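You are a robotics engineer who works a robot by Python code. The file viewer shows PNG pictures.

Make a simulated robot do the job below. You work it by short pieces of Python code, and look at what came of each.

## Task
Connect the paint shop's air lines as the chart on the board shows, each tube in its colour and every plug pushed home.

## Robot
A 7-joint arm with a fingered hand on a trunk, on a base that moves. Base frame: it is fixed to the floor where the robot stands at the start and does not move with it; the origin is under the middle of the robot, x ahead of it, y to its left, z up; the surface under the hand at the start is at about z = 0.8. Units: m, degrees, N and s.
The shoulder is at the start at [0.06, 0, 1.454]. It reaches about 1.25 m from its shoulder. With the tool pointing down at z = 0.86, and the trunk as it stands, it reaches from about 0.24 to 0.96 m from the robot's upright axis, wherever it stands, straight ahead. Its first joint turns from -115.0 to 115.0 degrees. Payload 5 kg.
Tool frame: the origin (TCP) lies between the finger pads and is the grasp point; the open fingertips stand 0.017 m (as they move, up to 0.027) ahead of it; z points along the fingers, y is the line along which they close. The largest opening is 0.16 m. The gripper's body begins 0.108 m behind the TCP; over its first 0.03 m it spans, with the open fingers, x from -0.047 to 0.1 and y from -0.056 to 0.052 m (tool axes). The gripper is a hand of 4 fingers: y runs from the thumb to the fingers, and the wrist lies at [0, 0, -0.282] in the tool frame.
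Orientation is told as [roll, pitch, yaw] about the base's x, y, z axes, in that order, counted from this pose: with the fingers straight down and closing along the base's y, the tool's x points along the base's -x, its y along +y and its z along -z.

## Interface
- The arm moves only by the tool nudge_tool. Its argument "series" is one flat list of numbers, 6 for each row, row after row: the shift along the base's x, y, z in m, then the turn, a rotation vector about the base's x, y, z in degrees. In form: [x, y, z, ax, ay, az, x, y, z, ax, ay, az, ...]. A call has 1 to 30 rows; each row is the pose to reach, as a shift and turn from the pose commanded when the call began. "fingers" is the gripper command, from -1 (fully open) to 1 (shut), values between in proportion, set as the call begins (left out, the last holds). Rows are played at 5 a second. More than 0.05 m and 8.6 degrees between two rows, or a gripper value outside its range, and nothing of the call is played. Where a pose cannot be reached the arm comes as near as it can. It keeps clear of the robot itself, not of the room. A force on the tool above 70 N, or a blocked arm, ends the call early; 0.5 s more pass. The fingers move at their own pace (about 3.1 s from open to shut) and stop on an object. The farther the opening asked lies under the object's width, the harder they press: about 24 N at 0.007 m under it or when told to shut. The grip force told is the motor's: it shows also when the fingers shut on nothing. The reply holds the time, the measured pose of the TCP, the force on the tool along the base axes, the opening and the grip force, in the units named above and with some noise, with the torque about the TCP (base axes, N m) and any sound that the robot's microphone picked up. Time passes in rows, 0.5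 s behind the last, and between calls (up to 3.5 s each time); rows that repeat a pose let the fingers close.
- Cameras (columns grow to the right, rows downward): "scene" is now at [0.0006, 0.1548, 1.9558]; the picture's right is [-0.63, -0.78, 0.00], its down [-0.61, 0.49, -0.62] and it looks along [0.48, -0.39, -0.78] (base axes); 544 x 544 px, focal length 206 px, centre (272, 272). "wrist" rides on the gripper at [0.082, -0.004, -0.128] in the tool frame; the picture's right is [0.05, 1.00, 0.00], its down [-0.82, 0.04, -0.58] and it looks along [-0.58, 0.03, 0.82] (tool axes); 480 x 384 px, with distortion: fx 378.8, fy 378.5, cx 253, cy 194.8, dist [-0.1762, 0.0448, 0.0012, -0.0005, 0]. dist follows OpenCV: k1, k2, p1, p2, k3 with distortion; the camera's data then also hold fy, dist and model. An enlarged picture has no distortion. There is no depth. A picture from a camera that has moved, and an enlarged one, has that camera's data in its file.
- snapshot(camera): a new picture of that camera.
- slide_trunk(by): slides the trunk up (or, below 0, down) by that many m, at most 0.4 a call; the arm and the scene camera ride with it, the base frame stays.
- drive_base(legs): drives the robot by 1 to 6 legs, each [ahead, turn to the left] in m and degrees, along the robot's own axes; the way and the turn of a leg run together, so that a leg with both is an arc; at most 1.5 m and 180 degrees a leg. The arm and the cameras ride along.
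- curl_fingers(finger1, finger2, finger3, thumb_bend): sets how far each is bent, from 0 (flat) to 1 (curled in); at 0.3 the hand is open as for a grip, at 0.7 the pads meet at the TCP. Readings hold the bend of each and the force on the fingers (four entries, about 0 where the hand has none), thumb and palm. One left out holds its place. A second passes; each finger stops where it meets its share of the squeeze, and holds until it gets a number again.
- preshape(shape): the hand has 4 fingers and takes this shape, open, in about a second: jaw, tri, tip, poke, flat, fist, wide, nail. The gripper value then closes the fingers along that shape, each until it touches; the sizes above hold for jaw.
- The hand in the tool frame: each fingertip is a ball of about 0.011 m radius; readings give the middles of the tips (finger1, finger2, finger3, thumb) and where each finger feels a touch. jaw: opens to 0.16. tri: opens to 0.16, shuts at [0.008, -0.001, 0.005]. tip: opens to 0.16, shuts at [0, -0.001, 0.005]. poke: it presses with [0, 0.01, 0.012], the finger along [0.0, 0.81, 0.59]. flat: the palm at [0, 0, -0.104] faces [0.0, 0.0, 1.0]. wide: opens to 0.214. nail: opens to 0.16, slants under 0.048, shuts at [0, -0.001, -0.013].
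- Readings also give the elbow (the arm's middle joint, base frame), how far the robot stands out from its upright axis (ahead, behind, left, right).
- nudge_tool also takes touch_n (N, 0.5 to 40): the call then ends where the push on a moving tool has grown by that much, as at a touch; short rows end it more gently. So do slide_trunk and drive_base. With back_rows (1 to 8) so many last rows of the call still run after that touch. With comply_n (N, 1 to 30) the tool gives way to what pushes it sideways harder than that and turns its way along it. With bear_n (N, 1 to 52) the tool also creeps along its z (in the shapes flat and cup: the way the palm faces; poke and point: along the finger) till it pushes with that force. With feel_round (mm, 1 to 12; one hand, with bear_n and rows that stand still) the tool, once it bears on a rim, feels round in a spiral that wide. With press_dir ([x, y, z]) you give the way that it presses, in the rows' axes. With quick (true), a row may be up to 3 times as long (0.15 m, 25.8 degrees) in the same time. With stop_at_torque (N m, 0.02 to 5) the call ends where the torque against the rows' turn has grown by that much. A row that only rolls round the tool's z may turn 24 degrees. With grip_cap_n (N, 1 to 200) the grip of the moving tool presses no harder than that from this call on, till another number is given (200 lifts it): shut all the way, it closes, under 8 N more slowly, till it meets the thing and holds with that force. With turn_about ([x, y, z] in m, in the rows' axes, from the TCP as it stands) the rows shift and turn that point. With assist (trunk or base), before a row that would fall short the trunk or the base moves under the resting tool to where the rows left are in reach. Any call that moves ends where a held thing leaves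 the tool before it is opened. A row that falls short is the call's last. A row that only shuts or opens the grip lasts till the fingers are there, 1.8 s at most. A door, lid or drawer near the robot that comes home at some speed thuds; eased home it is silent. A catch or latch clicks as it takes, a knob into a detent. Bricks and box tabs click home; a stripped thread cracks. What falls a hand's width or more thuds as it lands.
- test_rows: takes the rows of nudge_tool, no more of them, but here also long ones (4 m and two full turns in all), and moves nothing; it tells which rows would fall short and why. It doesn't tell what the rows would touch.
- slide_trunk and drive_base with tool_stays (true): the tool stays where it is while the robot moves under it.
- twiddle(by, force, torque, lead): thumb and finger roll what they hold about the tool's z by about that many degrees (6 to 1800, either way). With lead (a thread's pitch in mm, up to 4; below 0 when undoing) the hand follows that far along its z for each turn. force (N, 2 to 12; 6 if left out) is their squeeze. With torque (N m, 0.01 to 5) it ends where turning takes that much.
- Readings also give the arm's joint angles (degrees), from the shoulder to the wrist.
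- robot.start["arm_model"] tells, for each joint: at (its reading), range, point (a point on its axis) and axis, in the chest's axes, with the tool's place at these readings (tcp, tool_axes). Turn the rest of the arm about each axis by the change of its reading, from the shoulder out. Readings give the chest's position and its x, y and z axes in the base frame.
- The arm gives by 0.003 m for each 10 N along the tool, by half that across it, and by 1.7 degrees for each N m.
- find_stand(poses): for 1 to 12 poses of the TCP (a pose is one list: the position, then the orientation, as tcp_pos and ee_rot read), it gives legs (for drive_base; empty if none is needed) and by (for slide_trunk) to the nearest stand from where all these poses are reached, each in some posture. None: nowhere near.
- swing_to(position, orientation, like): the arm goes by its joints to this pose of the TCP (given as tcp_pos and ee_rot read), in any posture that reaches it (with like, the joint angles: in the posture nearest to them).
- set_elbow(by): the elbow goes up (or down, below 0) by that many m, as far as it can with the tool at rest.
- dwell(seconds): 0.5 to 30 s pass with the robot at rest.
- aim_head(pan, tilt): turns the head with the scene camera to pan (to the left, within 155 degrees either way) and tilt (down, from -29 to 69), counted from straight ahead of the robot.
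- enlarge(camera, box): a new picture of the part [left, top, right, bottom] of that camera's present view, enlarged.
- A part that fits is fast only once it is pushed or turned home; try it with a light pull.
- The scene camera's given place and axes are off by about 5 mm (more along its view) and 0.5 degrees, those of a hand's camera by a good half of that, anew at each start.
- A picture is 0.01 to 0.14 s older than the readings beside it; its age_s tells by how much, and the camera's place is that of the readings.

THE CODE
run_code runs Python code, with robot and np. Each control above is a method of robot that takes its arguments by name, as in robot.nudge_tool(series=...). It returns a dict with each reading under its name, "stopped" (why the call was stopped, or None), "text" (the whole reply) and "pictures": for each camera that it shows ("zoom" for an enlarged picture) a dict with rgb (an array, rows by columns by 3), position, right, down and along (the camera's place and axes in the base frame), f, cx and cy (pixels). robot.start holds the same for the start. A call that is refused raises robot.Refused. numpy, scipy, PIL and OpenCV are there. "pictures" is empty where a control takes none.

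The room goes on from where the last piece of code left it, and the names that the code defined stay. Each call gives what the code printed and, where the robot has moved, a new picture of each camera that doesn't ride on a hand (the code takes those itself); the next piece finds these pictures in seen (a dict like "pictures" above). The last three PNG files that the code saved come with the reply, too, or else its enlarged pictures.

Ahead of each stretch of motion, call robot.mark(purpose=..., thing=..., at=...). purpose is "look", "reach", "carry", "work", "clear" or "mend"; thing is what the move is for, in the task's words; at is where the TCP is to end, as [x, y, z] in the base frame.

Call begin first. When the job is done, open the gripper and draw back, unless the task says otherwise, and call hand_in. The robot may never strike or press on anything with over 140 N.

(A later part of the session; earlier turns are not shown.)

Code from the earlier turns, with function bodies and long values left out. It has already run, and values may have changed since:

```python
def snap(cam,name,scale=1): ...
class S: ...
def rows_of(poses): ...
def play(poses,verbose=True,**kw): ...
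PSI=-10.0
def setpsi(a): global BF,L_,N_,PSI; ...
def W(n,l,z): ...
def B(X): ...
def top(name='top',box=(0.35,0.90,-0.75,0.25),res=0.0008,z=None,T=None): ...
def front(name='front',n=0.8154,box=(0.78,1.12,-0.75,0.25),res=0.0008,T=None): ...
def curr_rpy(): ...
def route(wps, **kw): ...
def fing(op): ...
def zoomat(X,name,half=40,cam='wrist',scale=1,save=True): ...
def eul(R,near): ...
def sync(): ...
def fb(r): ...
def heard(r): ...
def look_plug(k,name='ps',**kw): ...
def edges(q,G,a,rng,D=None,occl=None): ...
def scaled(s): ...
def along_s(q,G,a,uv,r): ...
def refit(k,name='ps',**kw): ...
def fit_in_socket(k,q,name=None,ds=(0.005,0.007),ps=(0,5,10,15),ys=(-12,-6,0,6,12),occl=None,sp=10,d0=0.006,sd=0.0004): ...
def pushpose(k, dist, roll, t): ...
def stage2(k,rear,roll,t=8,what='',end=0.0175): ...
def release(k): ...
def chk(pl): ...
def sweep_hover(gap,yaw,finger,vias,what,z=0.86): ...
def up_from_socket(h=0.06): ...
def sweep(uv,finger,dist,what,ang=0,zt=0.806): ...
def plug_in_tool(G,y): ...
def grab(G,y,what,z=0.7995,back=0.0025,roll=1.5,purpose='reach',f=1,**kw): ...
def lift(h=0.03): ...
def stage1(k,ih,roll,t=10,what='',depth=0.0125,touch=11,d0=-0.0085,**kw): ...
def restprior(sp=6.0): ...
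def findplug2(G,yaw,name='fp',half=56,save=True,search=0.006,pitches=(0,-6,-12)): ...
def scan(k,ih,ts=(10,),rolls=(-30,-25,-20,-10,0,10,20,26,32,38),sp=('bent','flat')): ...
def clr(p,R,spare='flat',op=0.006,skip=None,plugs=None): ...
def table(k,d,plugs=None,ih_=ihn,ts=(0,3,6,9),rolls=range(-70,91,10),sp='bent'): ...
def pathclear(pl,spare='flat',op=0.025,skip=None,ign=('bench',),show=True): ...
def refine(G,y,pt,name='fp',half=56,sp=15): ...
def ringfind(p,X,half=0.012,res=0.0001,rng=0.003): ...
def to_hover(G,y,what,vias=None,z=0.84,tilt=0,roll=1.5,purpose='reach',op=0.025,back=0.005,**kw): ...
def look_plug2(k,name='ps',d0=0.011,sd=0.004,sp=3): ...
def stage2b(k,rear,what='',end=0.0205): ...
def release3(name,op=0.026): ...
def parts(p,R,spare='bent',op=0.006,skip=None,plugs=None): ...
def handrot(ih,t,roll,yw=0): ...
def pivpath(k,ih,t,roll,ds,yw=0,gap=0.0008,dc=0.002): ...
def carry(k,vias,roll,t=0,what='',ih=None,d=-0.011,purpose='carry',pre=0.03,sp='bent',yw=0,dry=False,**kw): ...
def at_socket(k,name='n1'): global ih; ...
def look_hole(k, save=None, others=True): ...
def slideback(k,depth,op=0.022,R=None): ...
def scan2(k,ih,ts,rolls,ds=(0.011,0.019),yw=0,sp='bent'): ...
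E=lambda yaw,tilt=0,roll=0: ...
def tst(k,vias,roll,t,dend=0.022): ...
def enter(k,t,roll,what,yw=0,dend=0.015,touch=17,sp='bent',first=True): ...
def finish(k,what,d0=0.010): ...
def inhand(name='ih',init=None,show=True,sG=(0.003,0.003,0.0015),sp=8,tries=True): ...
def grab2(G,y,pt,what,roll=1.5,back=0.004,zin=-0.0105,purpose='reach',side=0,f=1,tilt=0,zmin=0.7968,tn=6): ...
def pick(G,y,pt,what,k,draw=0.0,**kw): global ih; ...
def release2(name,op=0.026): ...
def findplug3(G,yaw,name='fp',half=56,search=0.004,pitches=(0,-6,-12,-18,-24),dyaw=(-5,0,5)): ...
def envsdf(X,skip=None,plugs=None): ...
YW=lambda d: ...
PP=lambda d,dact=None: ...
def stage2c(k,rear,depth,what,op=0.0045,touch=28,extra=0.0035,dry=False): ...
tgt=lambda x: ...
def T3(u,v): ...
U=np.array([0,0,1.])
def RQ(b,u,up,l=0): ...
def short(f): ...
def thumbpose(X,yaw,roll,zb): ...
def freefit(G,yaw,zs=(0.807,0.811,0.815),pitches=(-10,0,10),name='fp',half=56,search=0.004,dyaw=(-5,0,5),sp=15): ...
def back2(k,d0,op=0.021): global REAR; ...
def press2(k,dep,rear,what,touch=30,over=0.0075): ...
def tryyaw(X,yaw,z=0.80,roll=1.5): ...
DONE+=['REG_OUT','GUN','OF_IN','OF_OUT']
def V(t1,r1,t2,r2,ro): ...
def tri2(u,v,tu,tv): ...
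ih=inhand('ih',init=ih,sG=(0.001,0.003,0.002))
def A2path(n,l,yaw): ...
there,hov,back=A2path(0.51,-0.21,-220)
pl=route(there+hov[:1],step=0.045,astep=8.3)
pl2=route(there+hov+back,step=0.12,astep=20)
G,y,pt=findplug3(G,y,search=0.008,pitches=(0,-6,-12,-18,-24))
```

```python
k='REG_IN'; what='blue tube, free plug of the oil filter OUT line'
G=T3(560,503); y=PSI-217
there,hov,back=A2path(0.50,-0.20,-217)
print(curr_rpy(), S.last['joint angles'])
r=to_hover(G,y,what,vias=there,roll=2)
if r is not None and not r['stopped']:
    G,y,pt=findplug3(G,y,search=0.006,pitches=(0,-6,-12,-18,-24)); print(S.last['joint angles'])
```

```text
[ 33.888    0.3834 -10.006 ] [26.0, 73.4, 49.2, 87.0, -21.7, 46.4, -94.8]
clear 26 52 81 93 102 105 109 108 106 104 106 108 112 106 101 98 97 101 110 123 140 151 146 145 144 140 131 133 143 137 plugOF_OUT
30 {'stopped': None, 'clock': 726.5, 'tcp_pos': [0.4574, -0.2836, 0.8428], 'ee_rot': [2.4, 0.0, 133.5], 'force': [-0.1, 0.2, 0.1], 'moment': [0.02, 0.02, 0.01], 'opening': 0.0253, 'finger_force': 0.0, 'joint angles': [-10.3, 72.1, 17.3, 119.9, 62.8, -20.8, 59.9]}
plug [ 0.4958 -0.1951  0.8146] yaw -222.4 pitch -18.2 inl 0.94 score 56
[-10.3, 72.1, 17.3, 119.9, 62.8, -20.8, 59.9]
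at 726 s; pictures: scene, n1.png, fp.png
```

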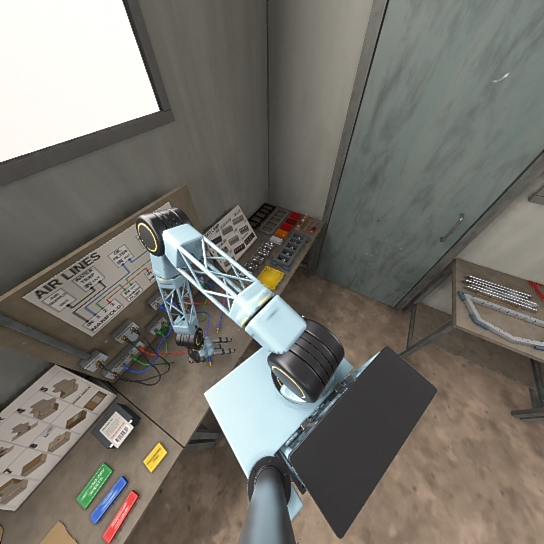

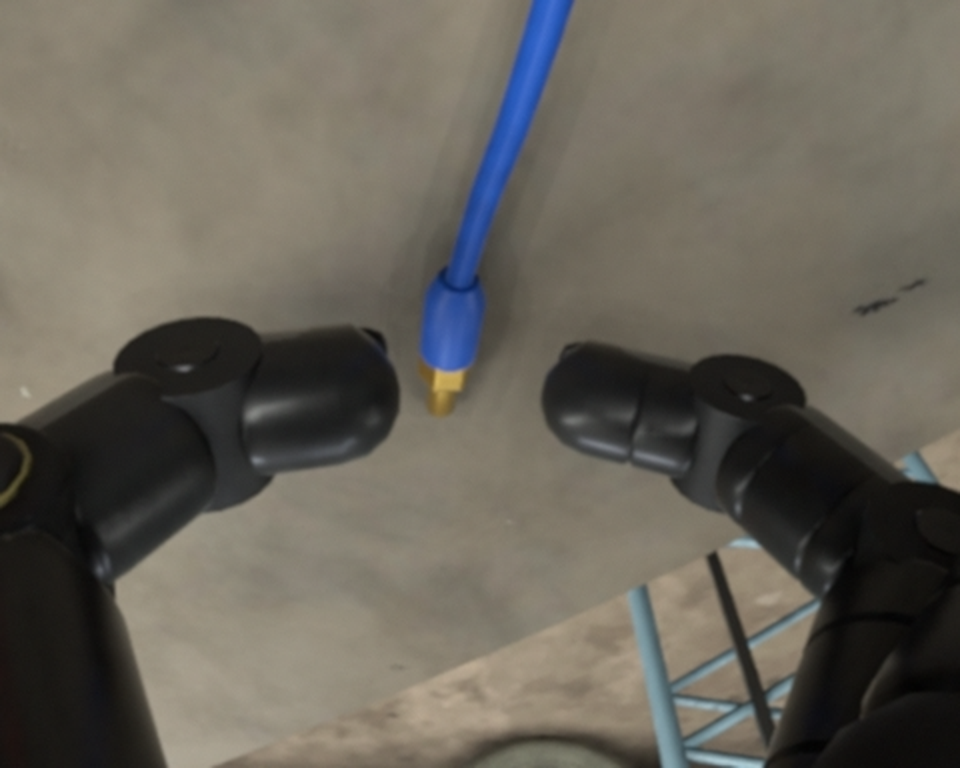

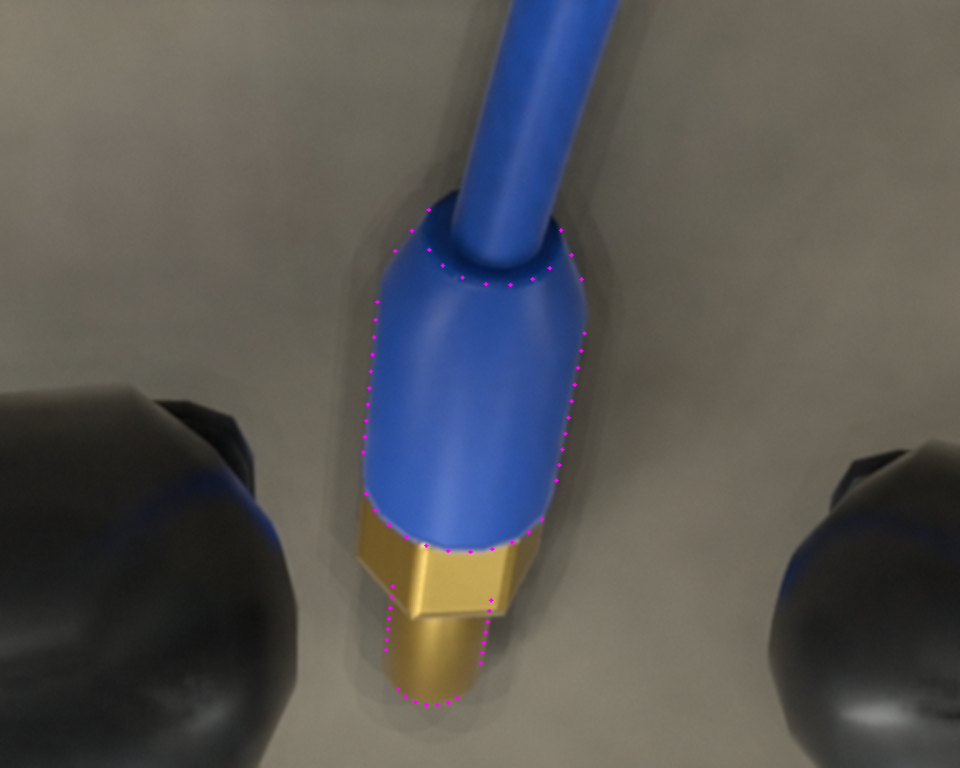

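```python
ok=pick(G,y,pt,what,k,roll=2)
print(ih); scan2(k,ih,(0,1,3),(-35,-40,-45,-50,-55),yw=1.5)
```

```text
{'stopped': None, 'tcp_pos': [0.4559, -0.2799, 0.8059], 'force': [-0.2, -0.3, -0.2], 'opening': 0.0253, 'finger_force': 0.0, 'finger forces': [0.0, 0.0, 0.0, 0.1, 0.1, 0.0], 'bend': [0.02, 0.69, 0.01, 0.54], 'touch': None}
plug in tool [-3.9 -1.1 -9.7]
{'stopped': None, 'tcp_pos': [0.456, -0.2797, 0.806], 'force': [0.0, 0.1, -0.4], 'opening': 0.008, 'finger_force': 24.4, 'finger forces': [0.0, 19.6, 0.0, 0.1, 19.7, 0.0], 'bend': [0.16, 0.74, 0.15, 0.58], 'touch': [None, [0.0005, 0.0052, -0.0131], None, [-0.0008, -0.0079, -0.014]]}
expected in hand [-3.8 -1.  -9.5] [ -1.  -18.1]
in hand G [ -5.3  -1.6 -10.3] yaw 0.8 pitch -21.3 inl 0.58 score 19 scale 1.003
{'stopped': None, 'tcp_pos': [0.4561, -0.2798, 0.8308], 'force': [0.5, 0.4, 0.0], 'opening': 0.0079, 'finger_force': 24.3, 'finger forces': [0.0, 19.7, 0.0, 0.0, 19.7, 0.0], 'bend': [0.26, 0.74, 0.26, 0.58], 'touch': [None, [0.0008, 0.0051, -0.0135], None, [0.0011, -0.0075, -0.0137]]}
in hand G [ -5.3  -1.6 -10.3] yaw 0.8 pitch -20.8 inl 0.61 score 18 scale 0.999
DOUBTFUL grip
(array([-0.0053, -0.0016, -0.0103]), np.float64(0.8201032751097368), np.float64(-20.82475901143486))
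REG_IN t 0 -35:11/11 -40:14/11 -45:16/11 -50:19/11 -55:15/11
REG_IN t 1 -35:10/11 -40:13/11 -45:16/11 -50:18/11 -55:15/11
REG_IN t 3 -35:9/11 -40:12/11 -45:15/11 -50:17/11 -55:15/11
at 732 s; pictures: scene, ih.png
```

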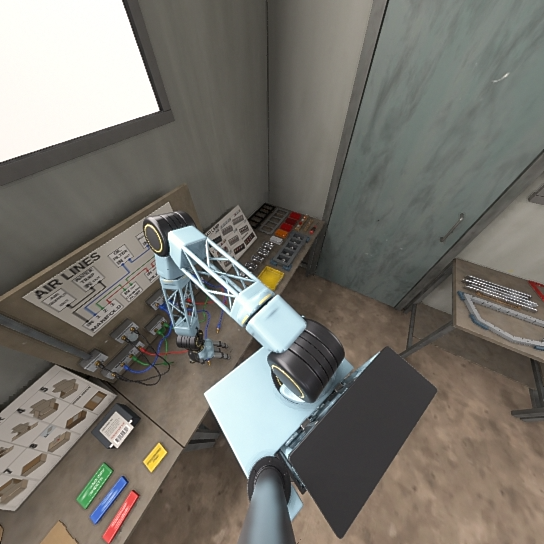

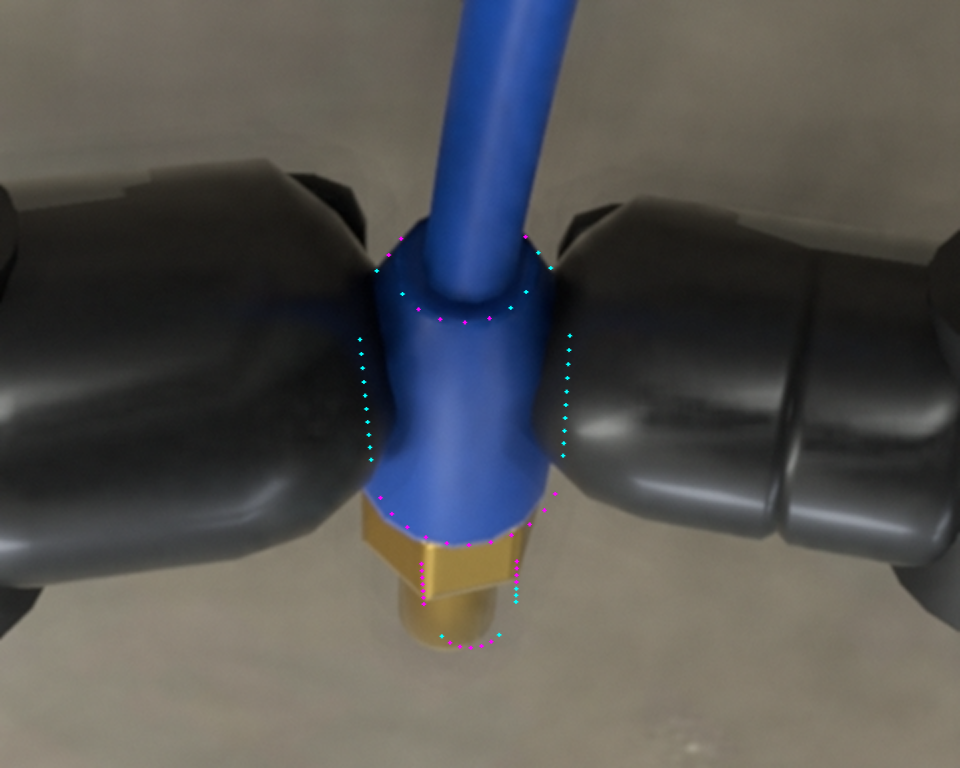

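```python
for dy in (-4,4):
    ih2=inhand('ih%d'%(dy+4),init=(ih[0],ih[1]+dy,ih[2]),sG=(0.0005,0.003,0.002),sp=2,tries=False); print(S.ihq)
```

```text
in hand G [ -4.9  -2.1 -10.8] yaw -1.9 pitch -20.6 inl 0.95 score 31 scale 0.992
(0.9459459459459459, np.float64(31.217001588058633))
in hand G [ -5.2  -1.6 -10.3] yaw 0.8 pitch -21.3 inl 0.62 score 19 scale 1.003
(0.6176470588235294, np.float64(18.681815186230576))
at 732 s; pictures: ih0.png, ih8.png
```

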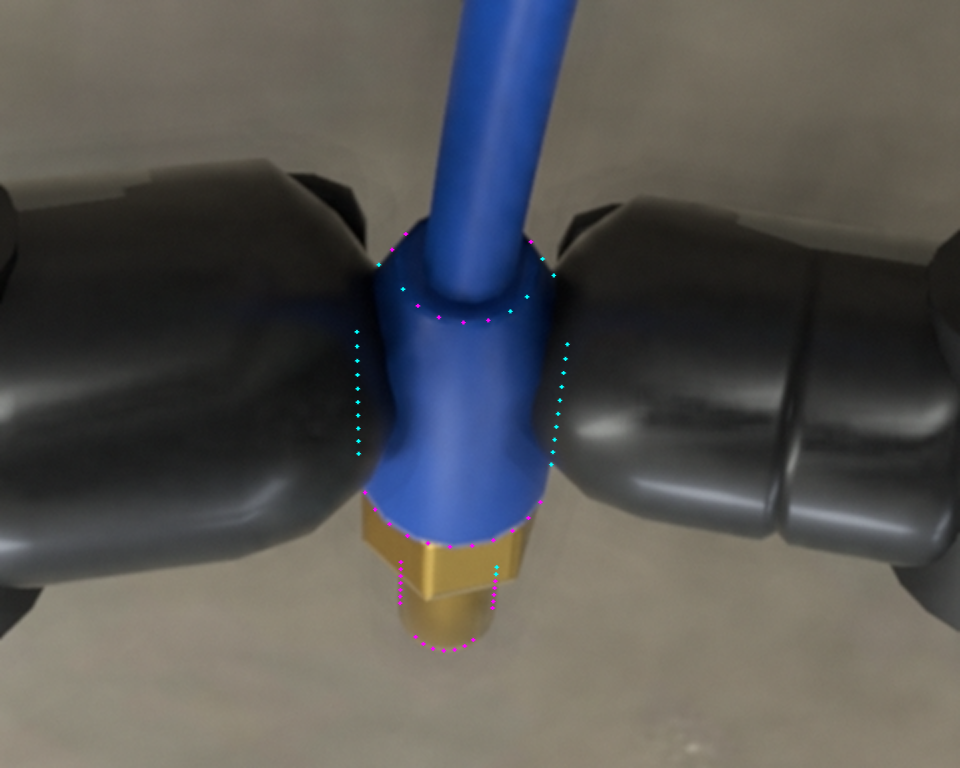

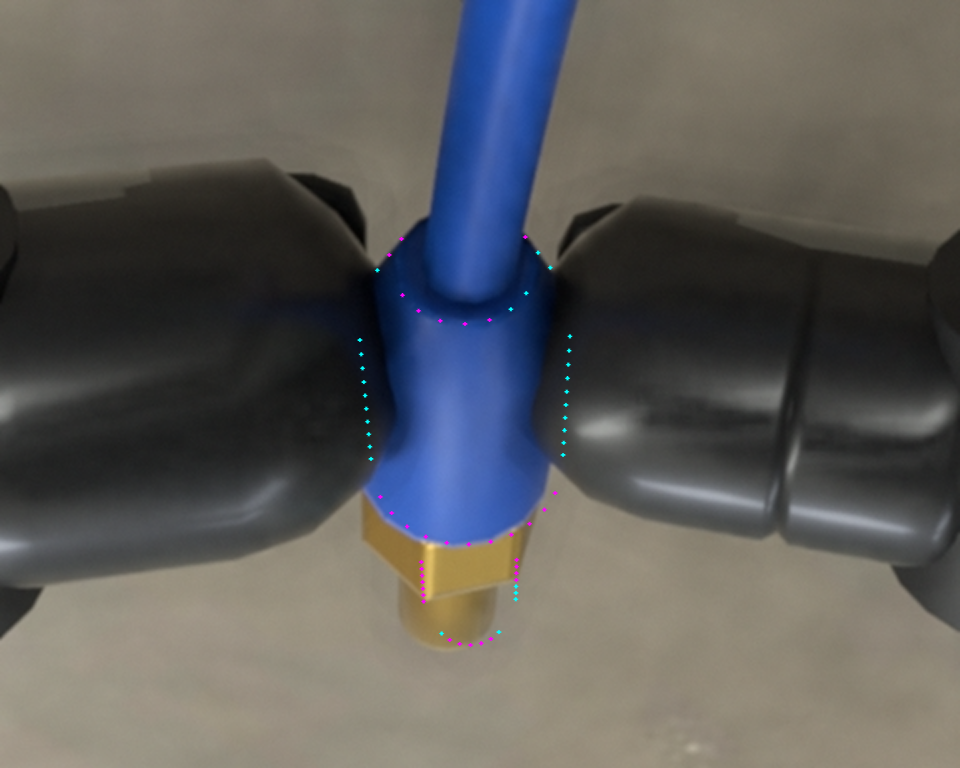

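```python
ih=inhand('ih',init=(ih[0],-2.5,-20.6),sG=(0.0005,0.003,0.002),sp=2,tries=False,show=False)
sync(); print(B(S.p),curr_rpy())
scan2(k,ih,(0,1),(-35,-40,-45,-48,-50,-55),yw=1.5)
roll=-48
print(eul(pivpath(k,ih,0.5,roll,[-0.011],1.5)[0][1],PSI), PSI)
vias=[(W(0.50,-0.215,0.90),E(-210,-5,2)),(W(0.48,-0.31,1.0),E(-150,-15,2)),(W(0.52,-0.41,1.08),E(-75,-15,-8)),(W(0.63,-0.43,1.09),E(-15,-15,-38))]
print(tst(k,vias,roll,0.5))
carry(k,vias,roll,t=0.5,yw=1.5,what=what,ih=ih,step=0.035,dry=True)
front('front')
```

```text
in hand G [ -4.9  -2.1 -10.9] yaw -1.9 pitch -20.6 inl 0.95 score 31 scale 0.992
[ 0.4975 -0.1993  0.829 ] [   2.06      0.0281 -231.6279]
REG_IN t 0 -35:11/10 -40:13/10 -45:16/10 -48:17/10 -50:18/10 -55:15/10
REG_IN t 1 -35:10/10 -40:13/10 -45:15/10 -48:17/10 -50:18/10 -55:14/10
[-49.5795 -11.5063   8.6246] -9.464309476081937
every row is in reach
clear 33 65 91 104 117 122 122 123 128 135 139 144 151 144 138 135 129 124 120 115 111 110 102 92 83 76 71 61 48 37 24 21 plugREG_OUT
at 732 s; pictures: scene, front.png
```

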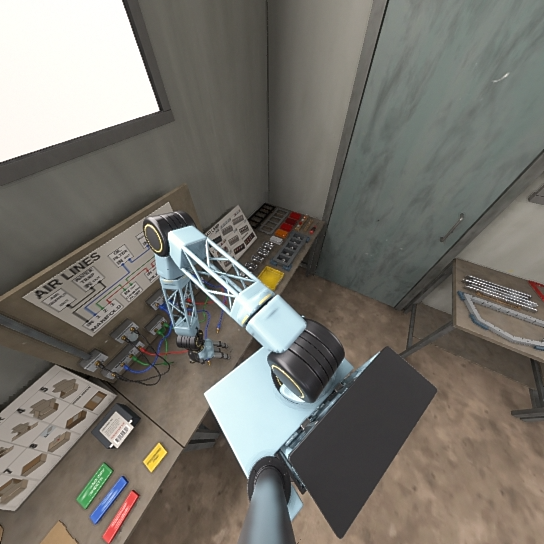

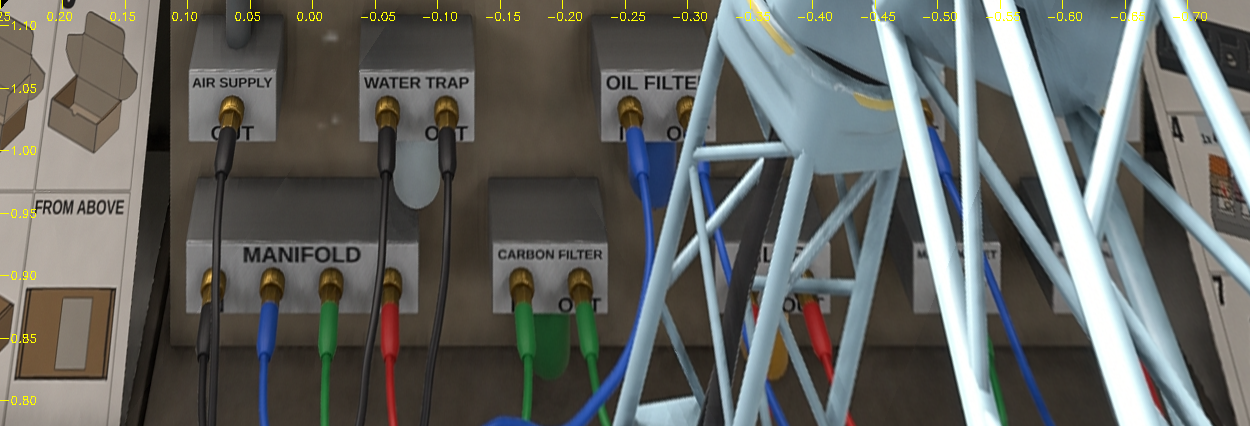

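```python
r=carry(k,vias,roll,t=0.5,yw=1.5,what=what+' to REGULATOR IN',ih=ih,step=0.035)
if r is not None and not r['stopped']: at_socket(k); print(S.ihq, S.last['joint angles'])
```

```text
clear 33 65 91 104 117 122 122 123 128 135 139 144 151 144 138 135 129 124 120 115 111 110 102 92 83 76 71 61 48 37 24 21 plugREG_OUT
32 {'stopped': None, 'clock': 740.0, 'tcp_pos': [0.6615, -0.5564, 1.0418], 'ee_rot': [-49.6, -11.4, 8.5], 'force': [0.6, -0.3, 0.0], 'moment': [-0.03, 0.0, -0.02], 'opening': 0.0078, 'finger_force': 23.8, 'joint angles': [-63.6, 80.8, -52.9, 108.6, -31.8, -2.5, -42.0]}
{'stopped': None, 'tcp_pos': [0.6615, -0.5564, 1.0418], 'force': [0.6, -0.3, 0.0], 'opening': 0.0078, 'finger_force': 23.8, 'finger forces': [0.1, 20.2, 0.0, 0.0, 20.0, 0.0], 'bend': [0.26, 0.74, 0.27, 0.58], 'touch': [None, [0.0003, 0.0054, -0.0127], None, [-0.0006, -0.0081, -0.0144]]}
holes [('REG_IN', 0.55, [1.7, 0.8]), ('GUN', 0.6, [1.5, 0.7])] offset [0.  1.7 0.8]
in hand G [ -4.8  -2.1 -10.8] yaw -2.2 pitch -20.6 inl 0.89 score 30 scale 0.995
tip from mouth (n,l,z) mm [-10.4  -3.5   0.2] plug yaw 1.0 pitch -0.5
(0.8947368421052632, np.float64(29.730183202028268)) [-63.6, 80.8, -52.9, 108.6, -31.8, -2.5, -42.0]
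at 740 s; pictures: scene, ih.png, n1.png
```

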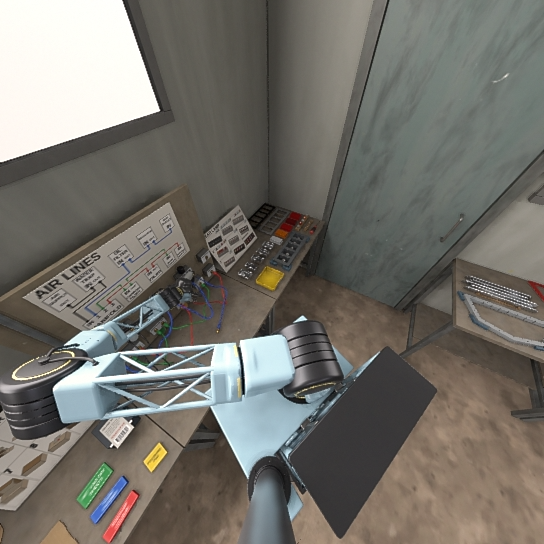

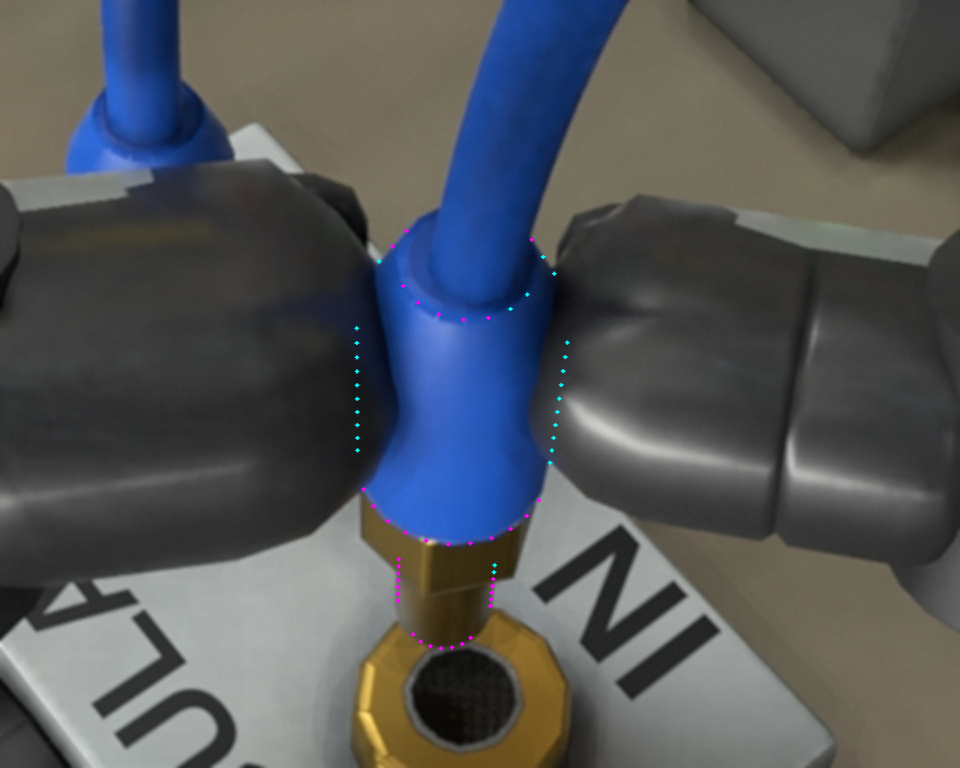

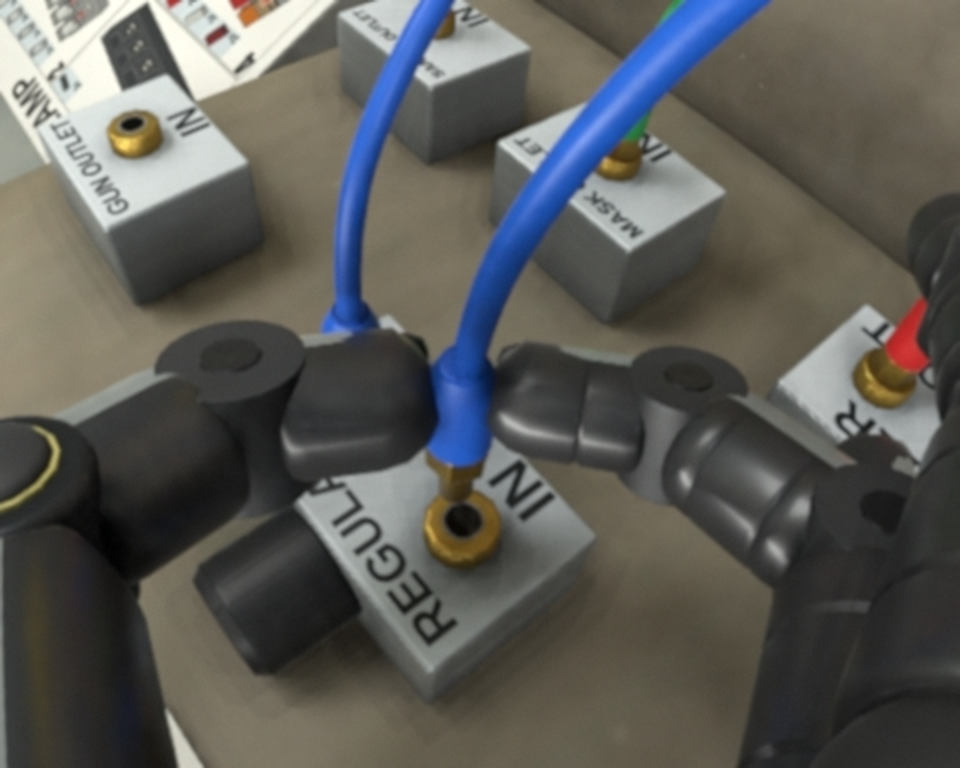

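```python
r=enter(k,0.5,roll,what+' into REGULATOR IN',yw=1.5,dend=0.0245,touch=25)
if r is not None: print(r['text'][-400:])
```

```text
holes [('REG_IN', 0.38, [1.9, 0.1]), ('GUN', 0.6, [1.9, -0.4])] offset [0.2 1.8 0. ]
tip from mouth (n,l,z) mm [-4.9  0.1 -0.5] plug yaw 1.6 pitch -0.8
clear 18 18 17 17 17 17 17 17 18 17 16 14 12 10 bossREG_IN
{'stopped': None, 'tcp_pos': [0.6794, -0.5568, 1.0417], 'force': [-0.1, -0.1, -1.4], 'opening': 0.0078, 'finger_force': 23.9, 'finger forces': [0.0, 20.6, 0.0, 0.0, 19.9, 0.0], 'bend': [0.26, 0.74, 0.27, 0.58], 'touch': [None, [-0.0004, 0.0053, -0.013], None, [-0.0003, -0.0078, -0.0138]]}
{'stopped': None, 'tcp_pos': [0.6918, -0.5576, 1.0419], 'force': [-15.9, 3.7, -2.7], 'opening': 0.0081, 'finger_force': 24.1, 'finger forces': [0.0, 23.3, 0.0, 0.1, 20.3, 0.0], 'bend': [0.26, 0.74, 0.27, 0.58], 'touch': [None, [-0.0009, 0.0065, -0.0133], None, [0.0003, -0.0085, -0.0143]]}
['heard: snap']
joints allow a turn about the tool's z of: [320.0, -170.0]
trunk travel left (down, up): [-0.807, 0.183]
robot x, y, heading: [-0.0347, -0.2178, -31.9]
stands out: [0.822, 0.31, 0.513, 0.35]
chest position: [-0.0357, -0.2164, 1.4527]
chest axes: [[0.8513, -0.5246, 0.0007], [0.5246, 0.8513, 0.0], [-0.0006, 0.0003, 1.0]]
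head pan, tilt: [-38.8, 51.6]
heard: snap
stops so far: 1, the hardest at 127 N
at 744 s; pictures: scene, n2.png
```

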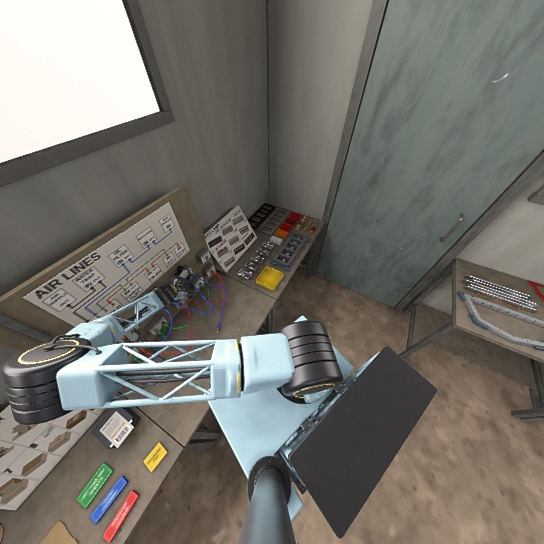

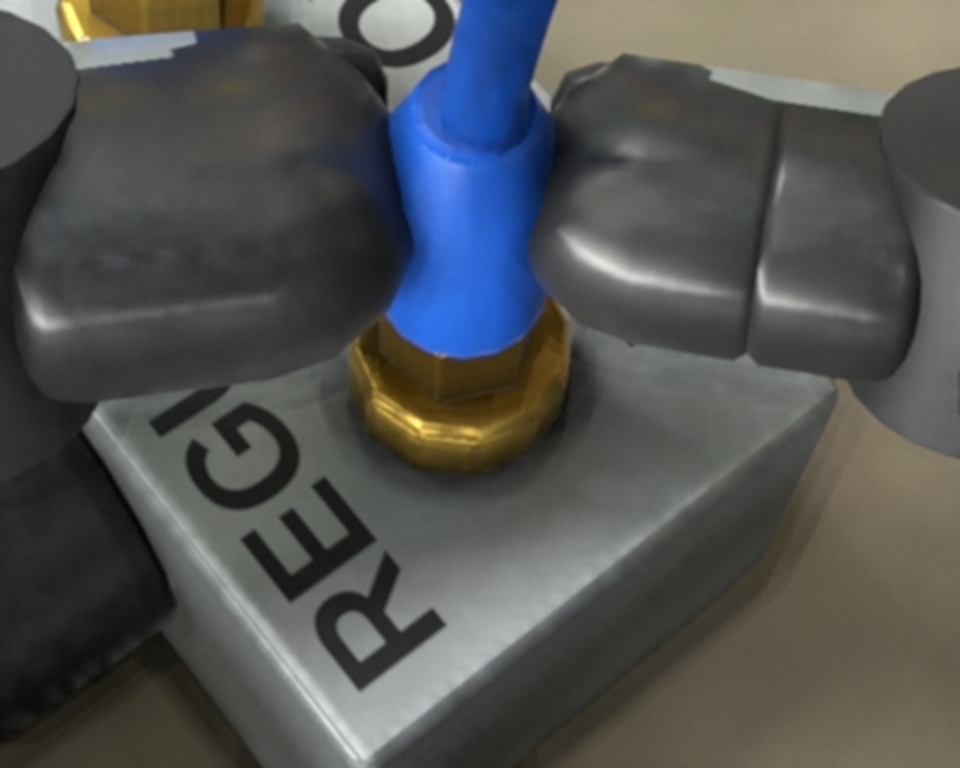

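```python
DONE.append(k); print(len(DONE))
sync(); print(B(S.p), [B(S.p+S.R@np.array(t)) for t in S.last['fingertips']])
zoomat(W(0.72,-0.38,1.0),'z1',45,cam='scene',scale=2); snap('wrist','n1',2)
for dn,dz,du in [(0.004,0,0),(0.01,0.002,0),(0.02,0.006,0.002),(0.035,0.012,0.008),(0.06,0.016,0.022),(0.085,0.018,0.04)]:
    q=S.p-N_*dn-S.R[:,2]*dz+U*du; print(dn,parts(q,S.R,'flat',0.026,skip=k),'|',parts(q,S.R,'bent',0.026,skip=k))
print('release2')
for dn,dz in [(0.005,0),(0.008,0),(0.01,0.004),(0.012,0.014),(0.014,0.03)]:
    q=S.p-N_*dn-S.R[:,2]*dz; print(dn,parts(q,S.R,'flat',0.026,skip=k))
```

```text
17
[ 0.7759 -0.4372  1.0414] [array([ 0.7451, -0.3877,  0.9603]), array([ 0.7699, -0.42  ,  1.0398]), array([ 0.8003, -0.3683,  0.974 ]), array([ 0.7716, -0.4378,  1.0636])]
0.004  | 
0.01  | 
0.02  | 
0.035  | 
0.06  | 
0.085  | 
release2
0.005 
0.008 
0.01 
0.012 f3-plugOF_OUT 9  
0.014 f3-plugOF_OUT 1
at 744 s; pictures: z1.png, n1.png
```

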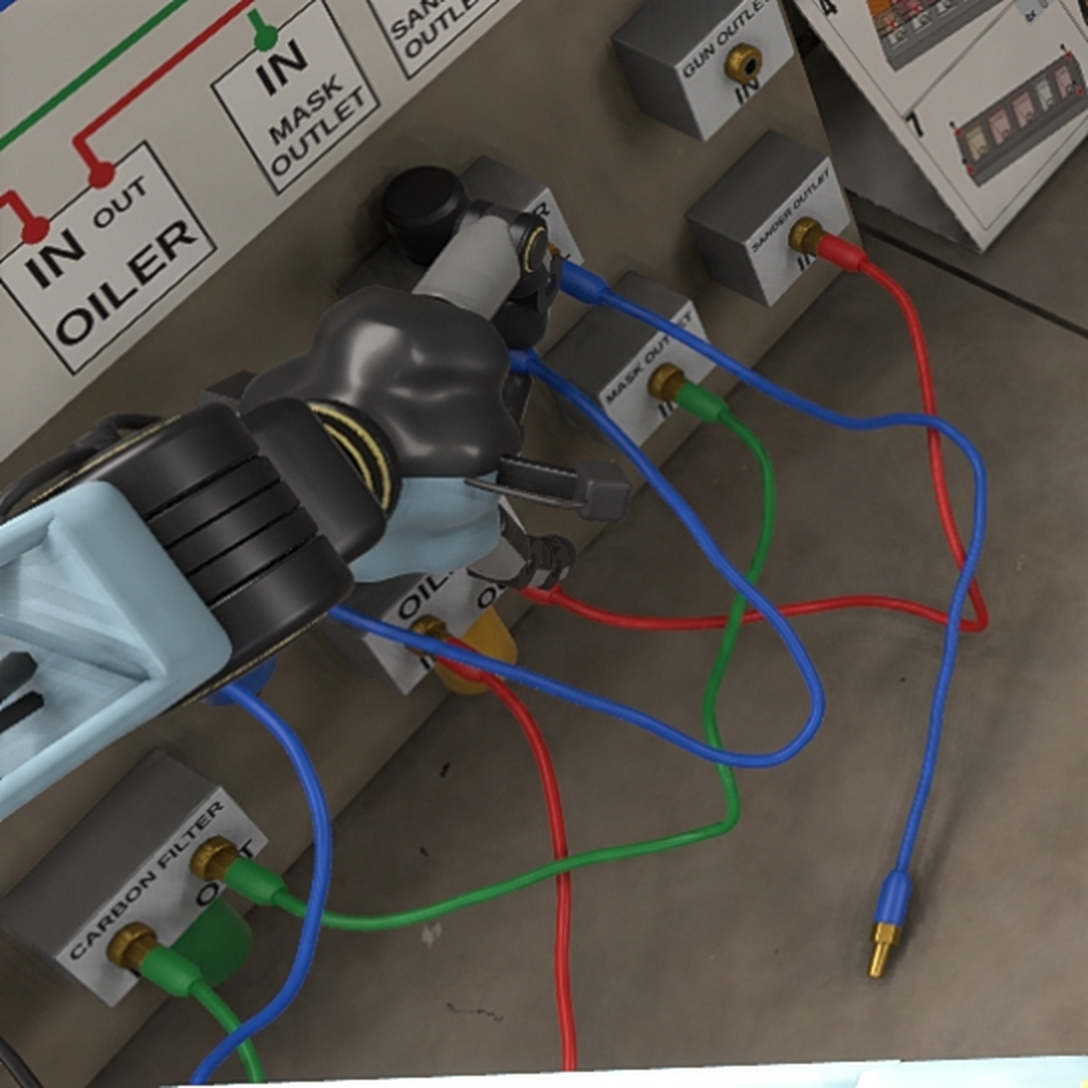

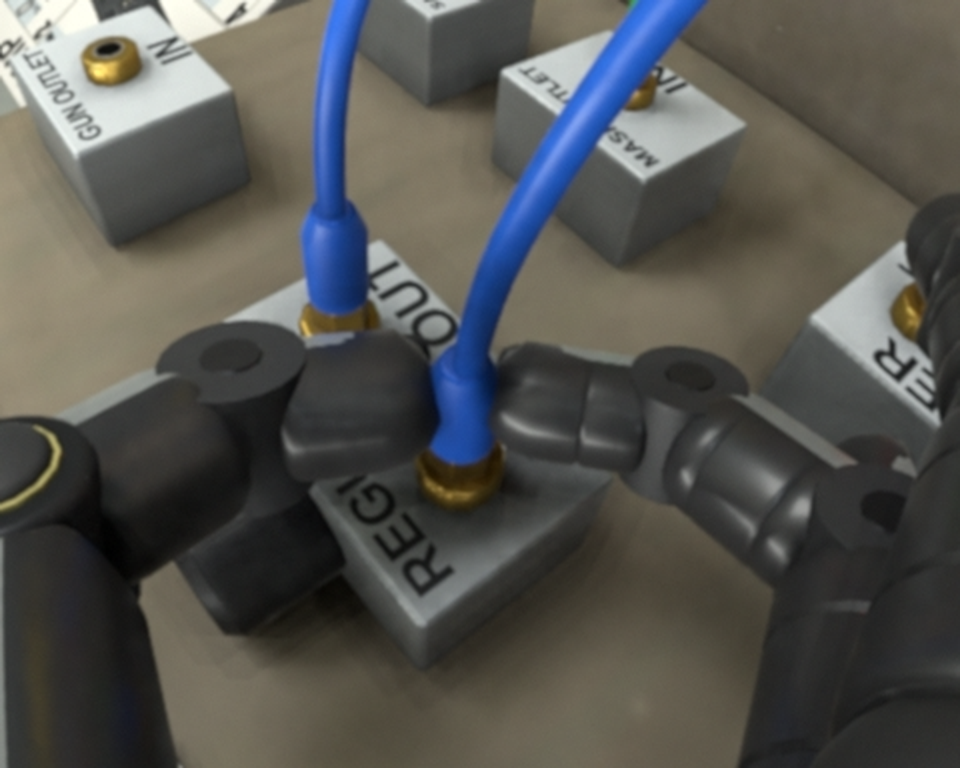

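```python
steps=[(0.005,0,0),(0.009,0.002,0),(0.014,0.009,0),(0.018,0.015,0.004),(0.02,0.015,0.02),(0.022,0.012,0.05),(0.025,0.010,0.085),(0.035,0.010,0.115)]
pl=[(S.p-N_*dn-S.R[:,2]*dz+U*du,S.R) for dn,dz,du in steps]
for (q,R),s_ in zip(pl,steps): print(s_,parts(q,R,'flat',0.026,skip=k),'|',parts(q,R,'flat',0.026))
print(chk(pl))
```

```text
(0.005, 0, 0)  | f2-plugREG_IN 4  th-plugREG_IN 7  
(0.009, 0.002, 0)  | f2-plugREG_IN 4  th-plugREG_IN 7  
(0.014, 0.009, 0)  | f2-plugREG_IN 7  th-plugREG_IN 9  
(0.018, 0.015, 0.004) f3-plugOF_OUT 10   | f2-plugREG_IN 12  f3-plugOF_OUT 10  
(0.02, 0.015, 0.02) f3-plugOF_OUT 10   | f3-plugOF_OUT 10  
(0.022, 0.012, 0.05)  | 
(0.025, 0.01, 0.085)  | 
(0.035, 0.01, 0.115)  | 
True
at 744 s; pictures: scene
```

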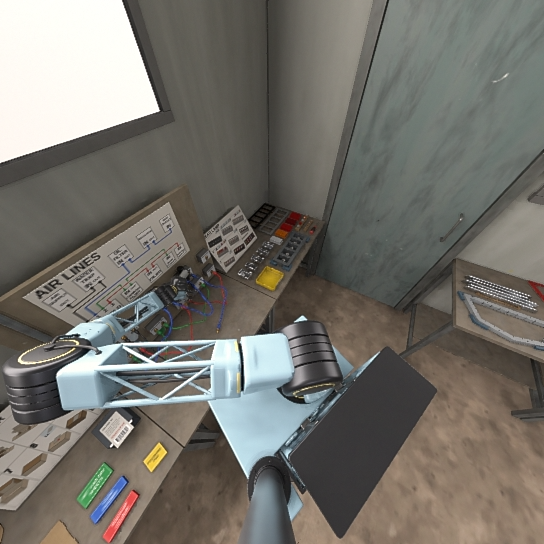

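```python
robot.mark(purpose='clear',thing='blue plug seated in REGULATOR IN',at=[float(x) for x in pl[-1][0]])
r=play(pl,fingers=fing(0.026),verbose=False); print(fb(r)); heard(r); sync(); S.rpy=curr_rpy(); print(B(S.p),S.rpy)
qs=zoomat(W(0.66,-0.42,0.95),'z1',45,cam='scene',scale=2); qw=snap('wrist','n1',2); top('top')
```

```text
{'stopped': None, 'tcp_pos': [0.6629, -0.5471, 1.165], 'force': [0.6, 0.4, -0.5], 'opening': 0.0258, 'finger_force': 0.1, 'finger forces': [0.0, 0.0, 0.0, 0.0, 0.0, 0.1], 'bend': [0.02, 0.69, 0.01, 0.54], 'touch': None}
[ 0.7462 -0.4308  1.1633] [-49.7058 -11.5843   8.75  ]
at 746 s; pictures: scene, z1.png, n1.png, top.png
```

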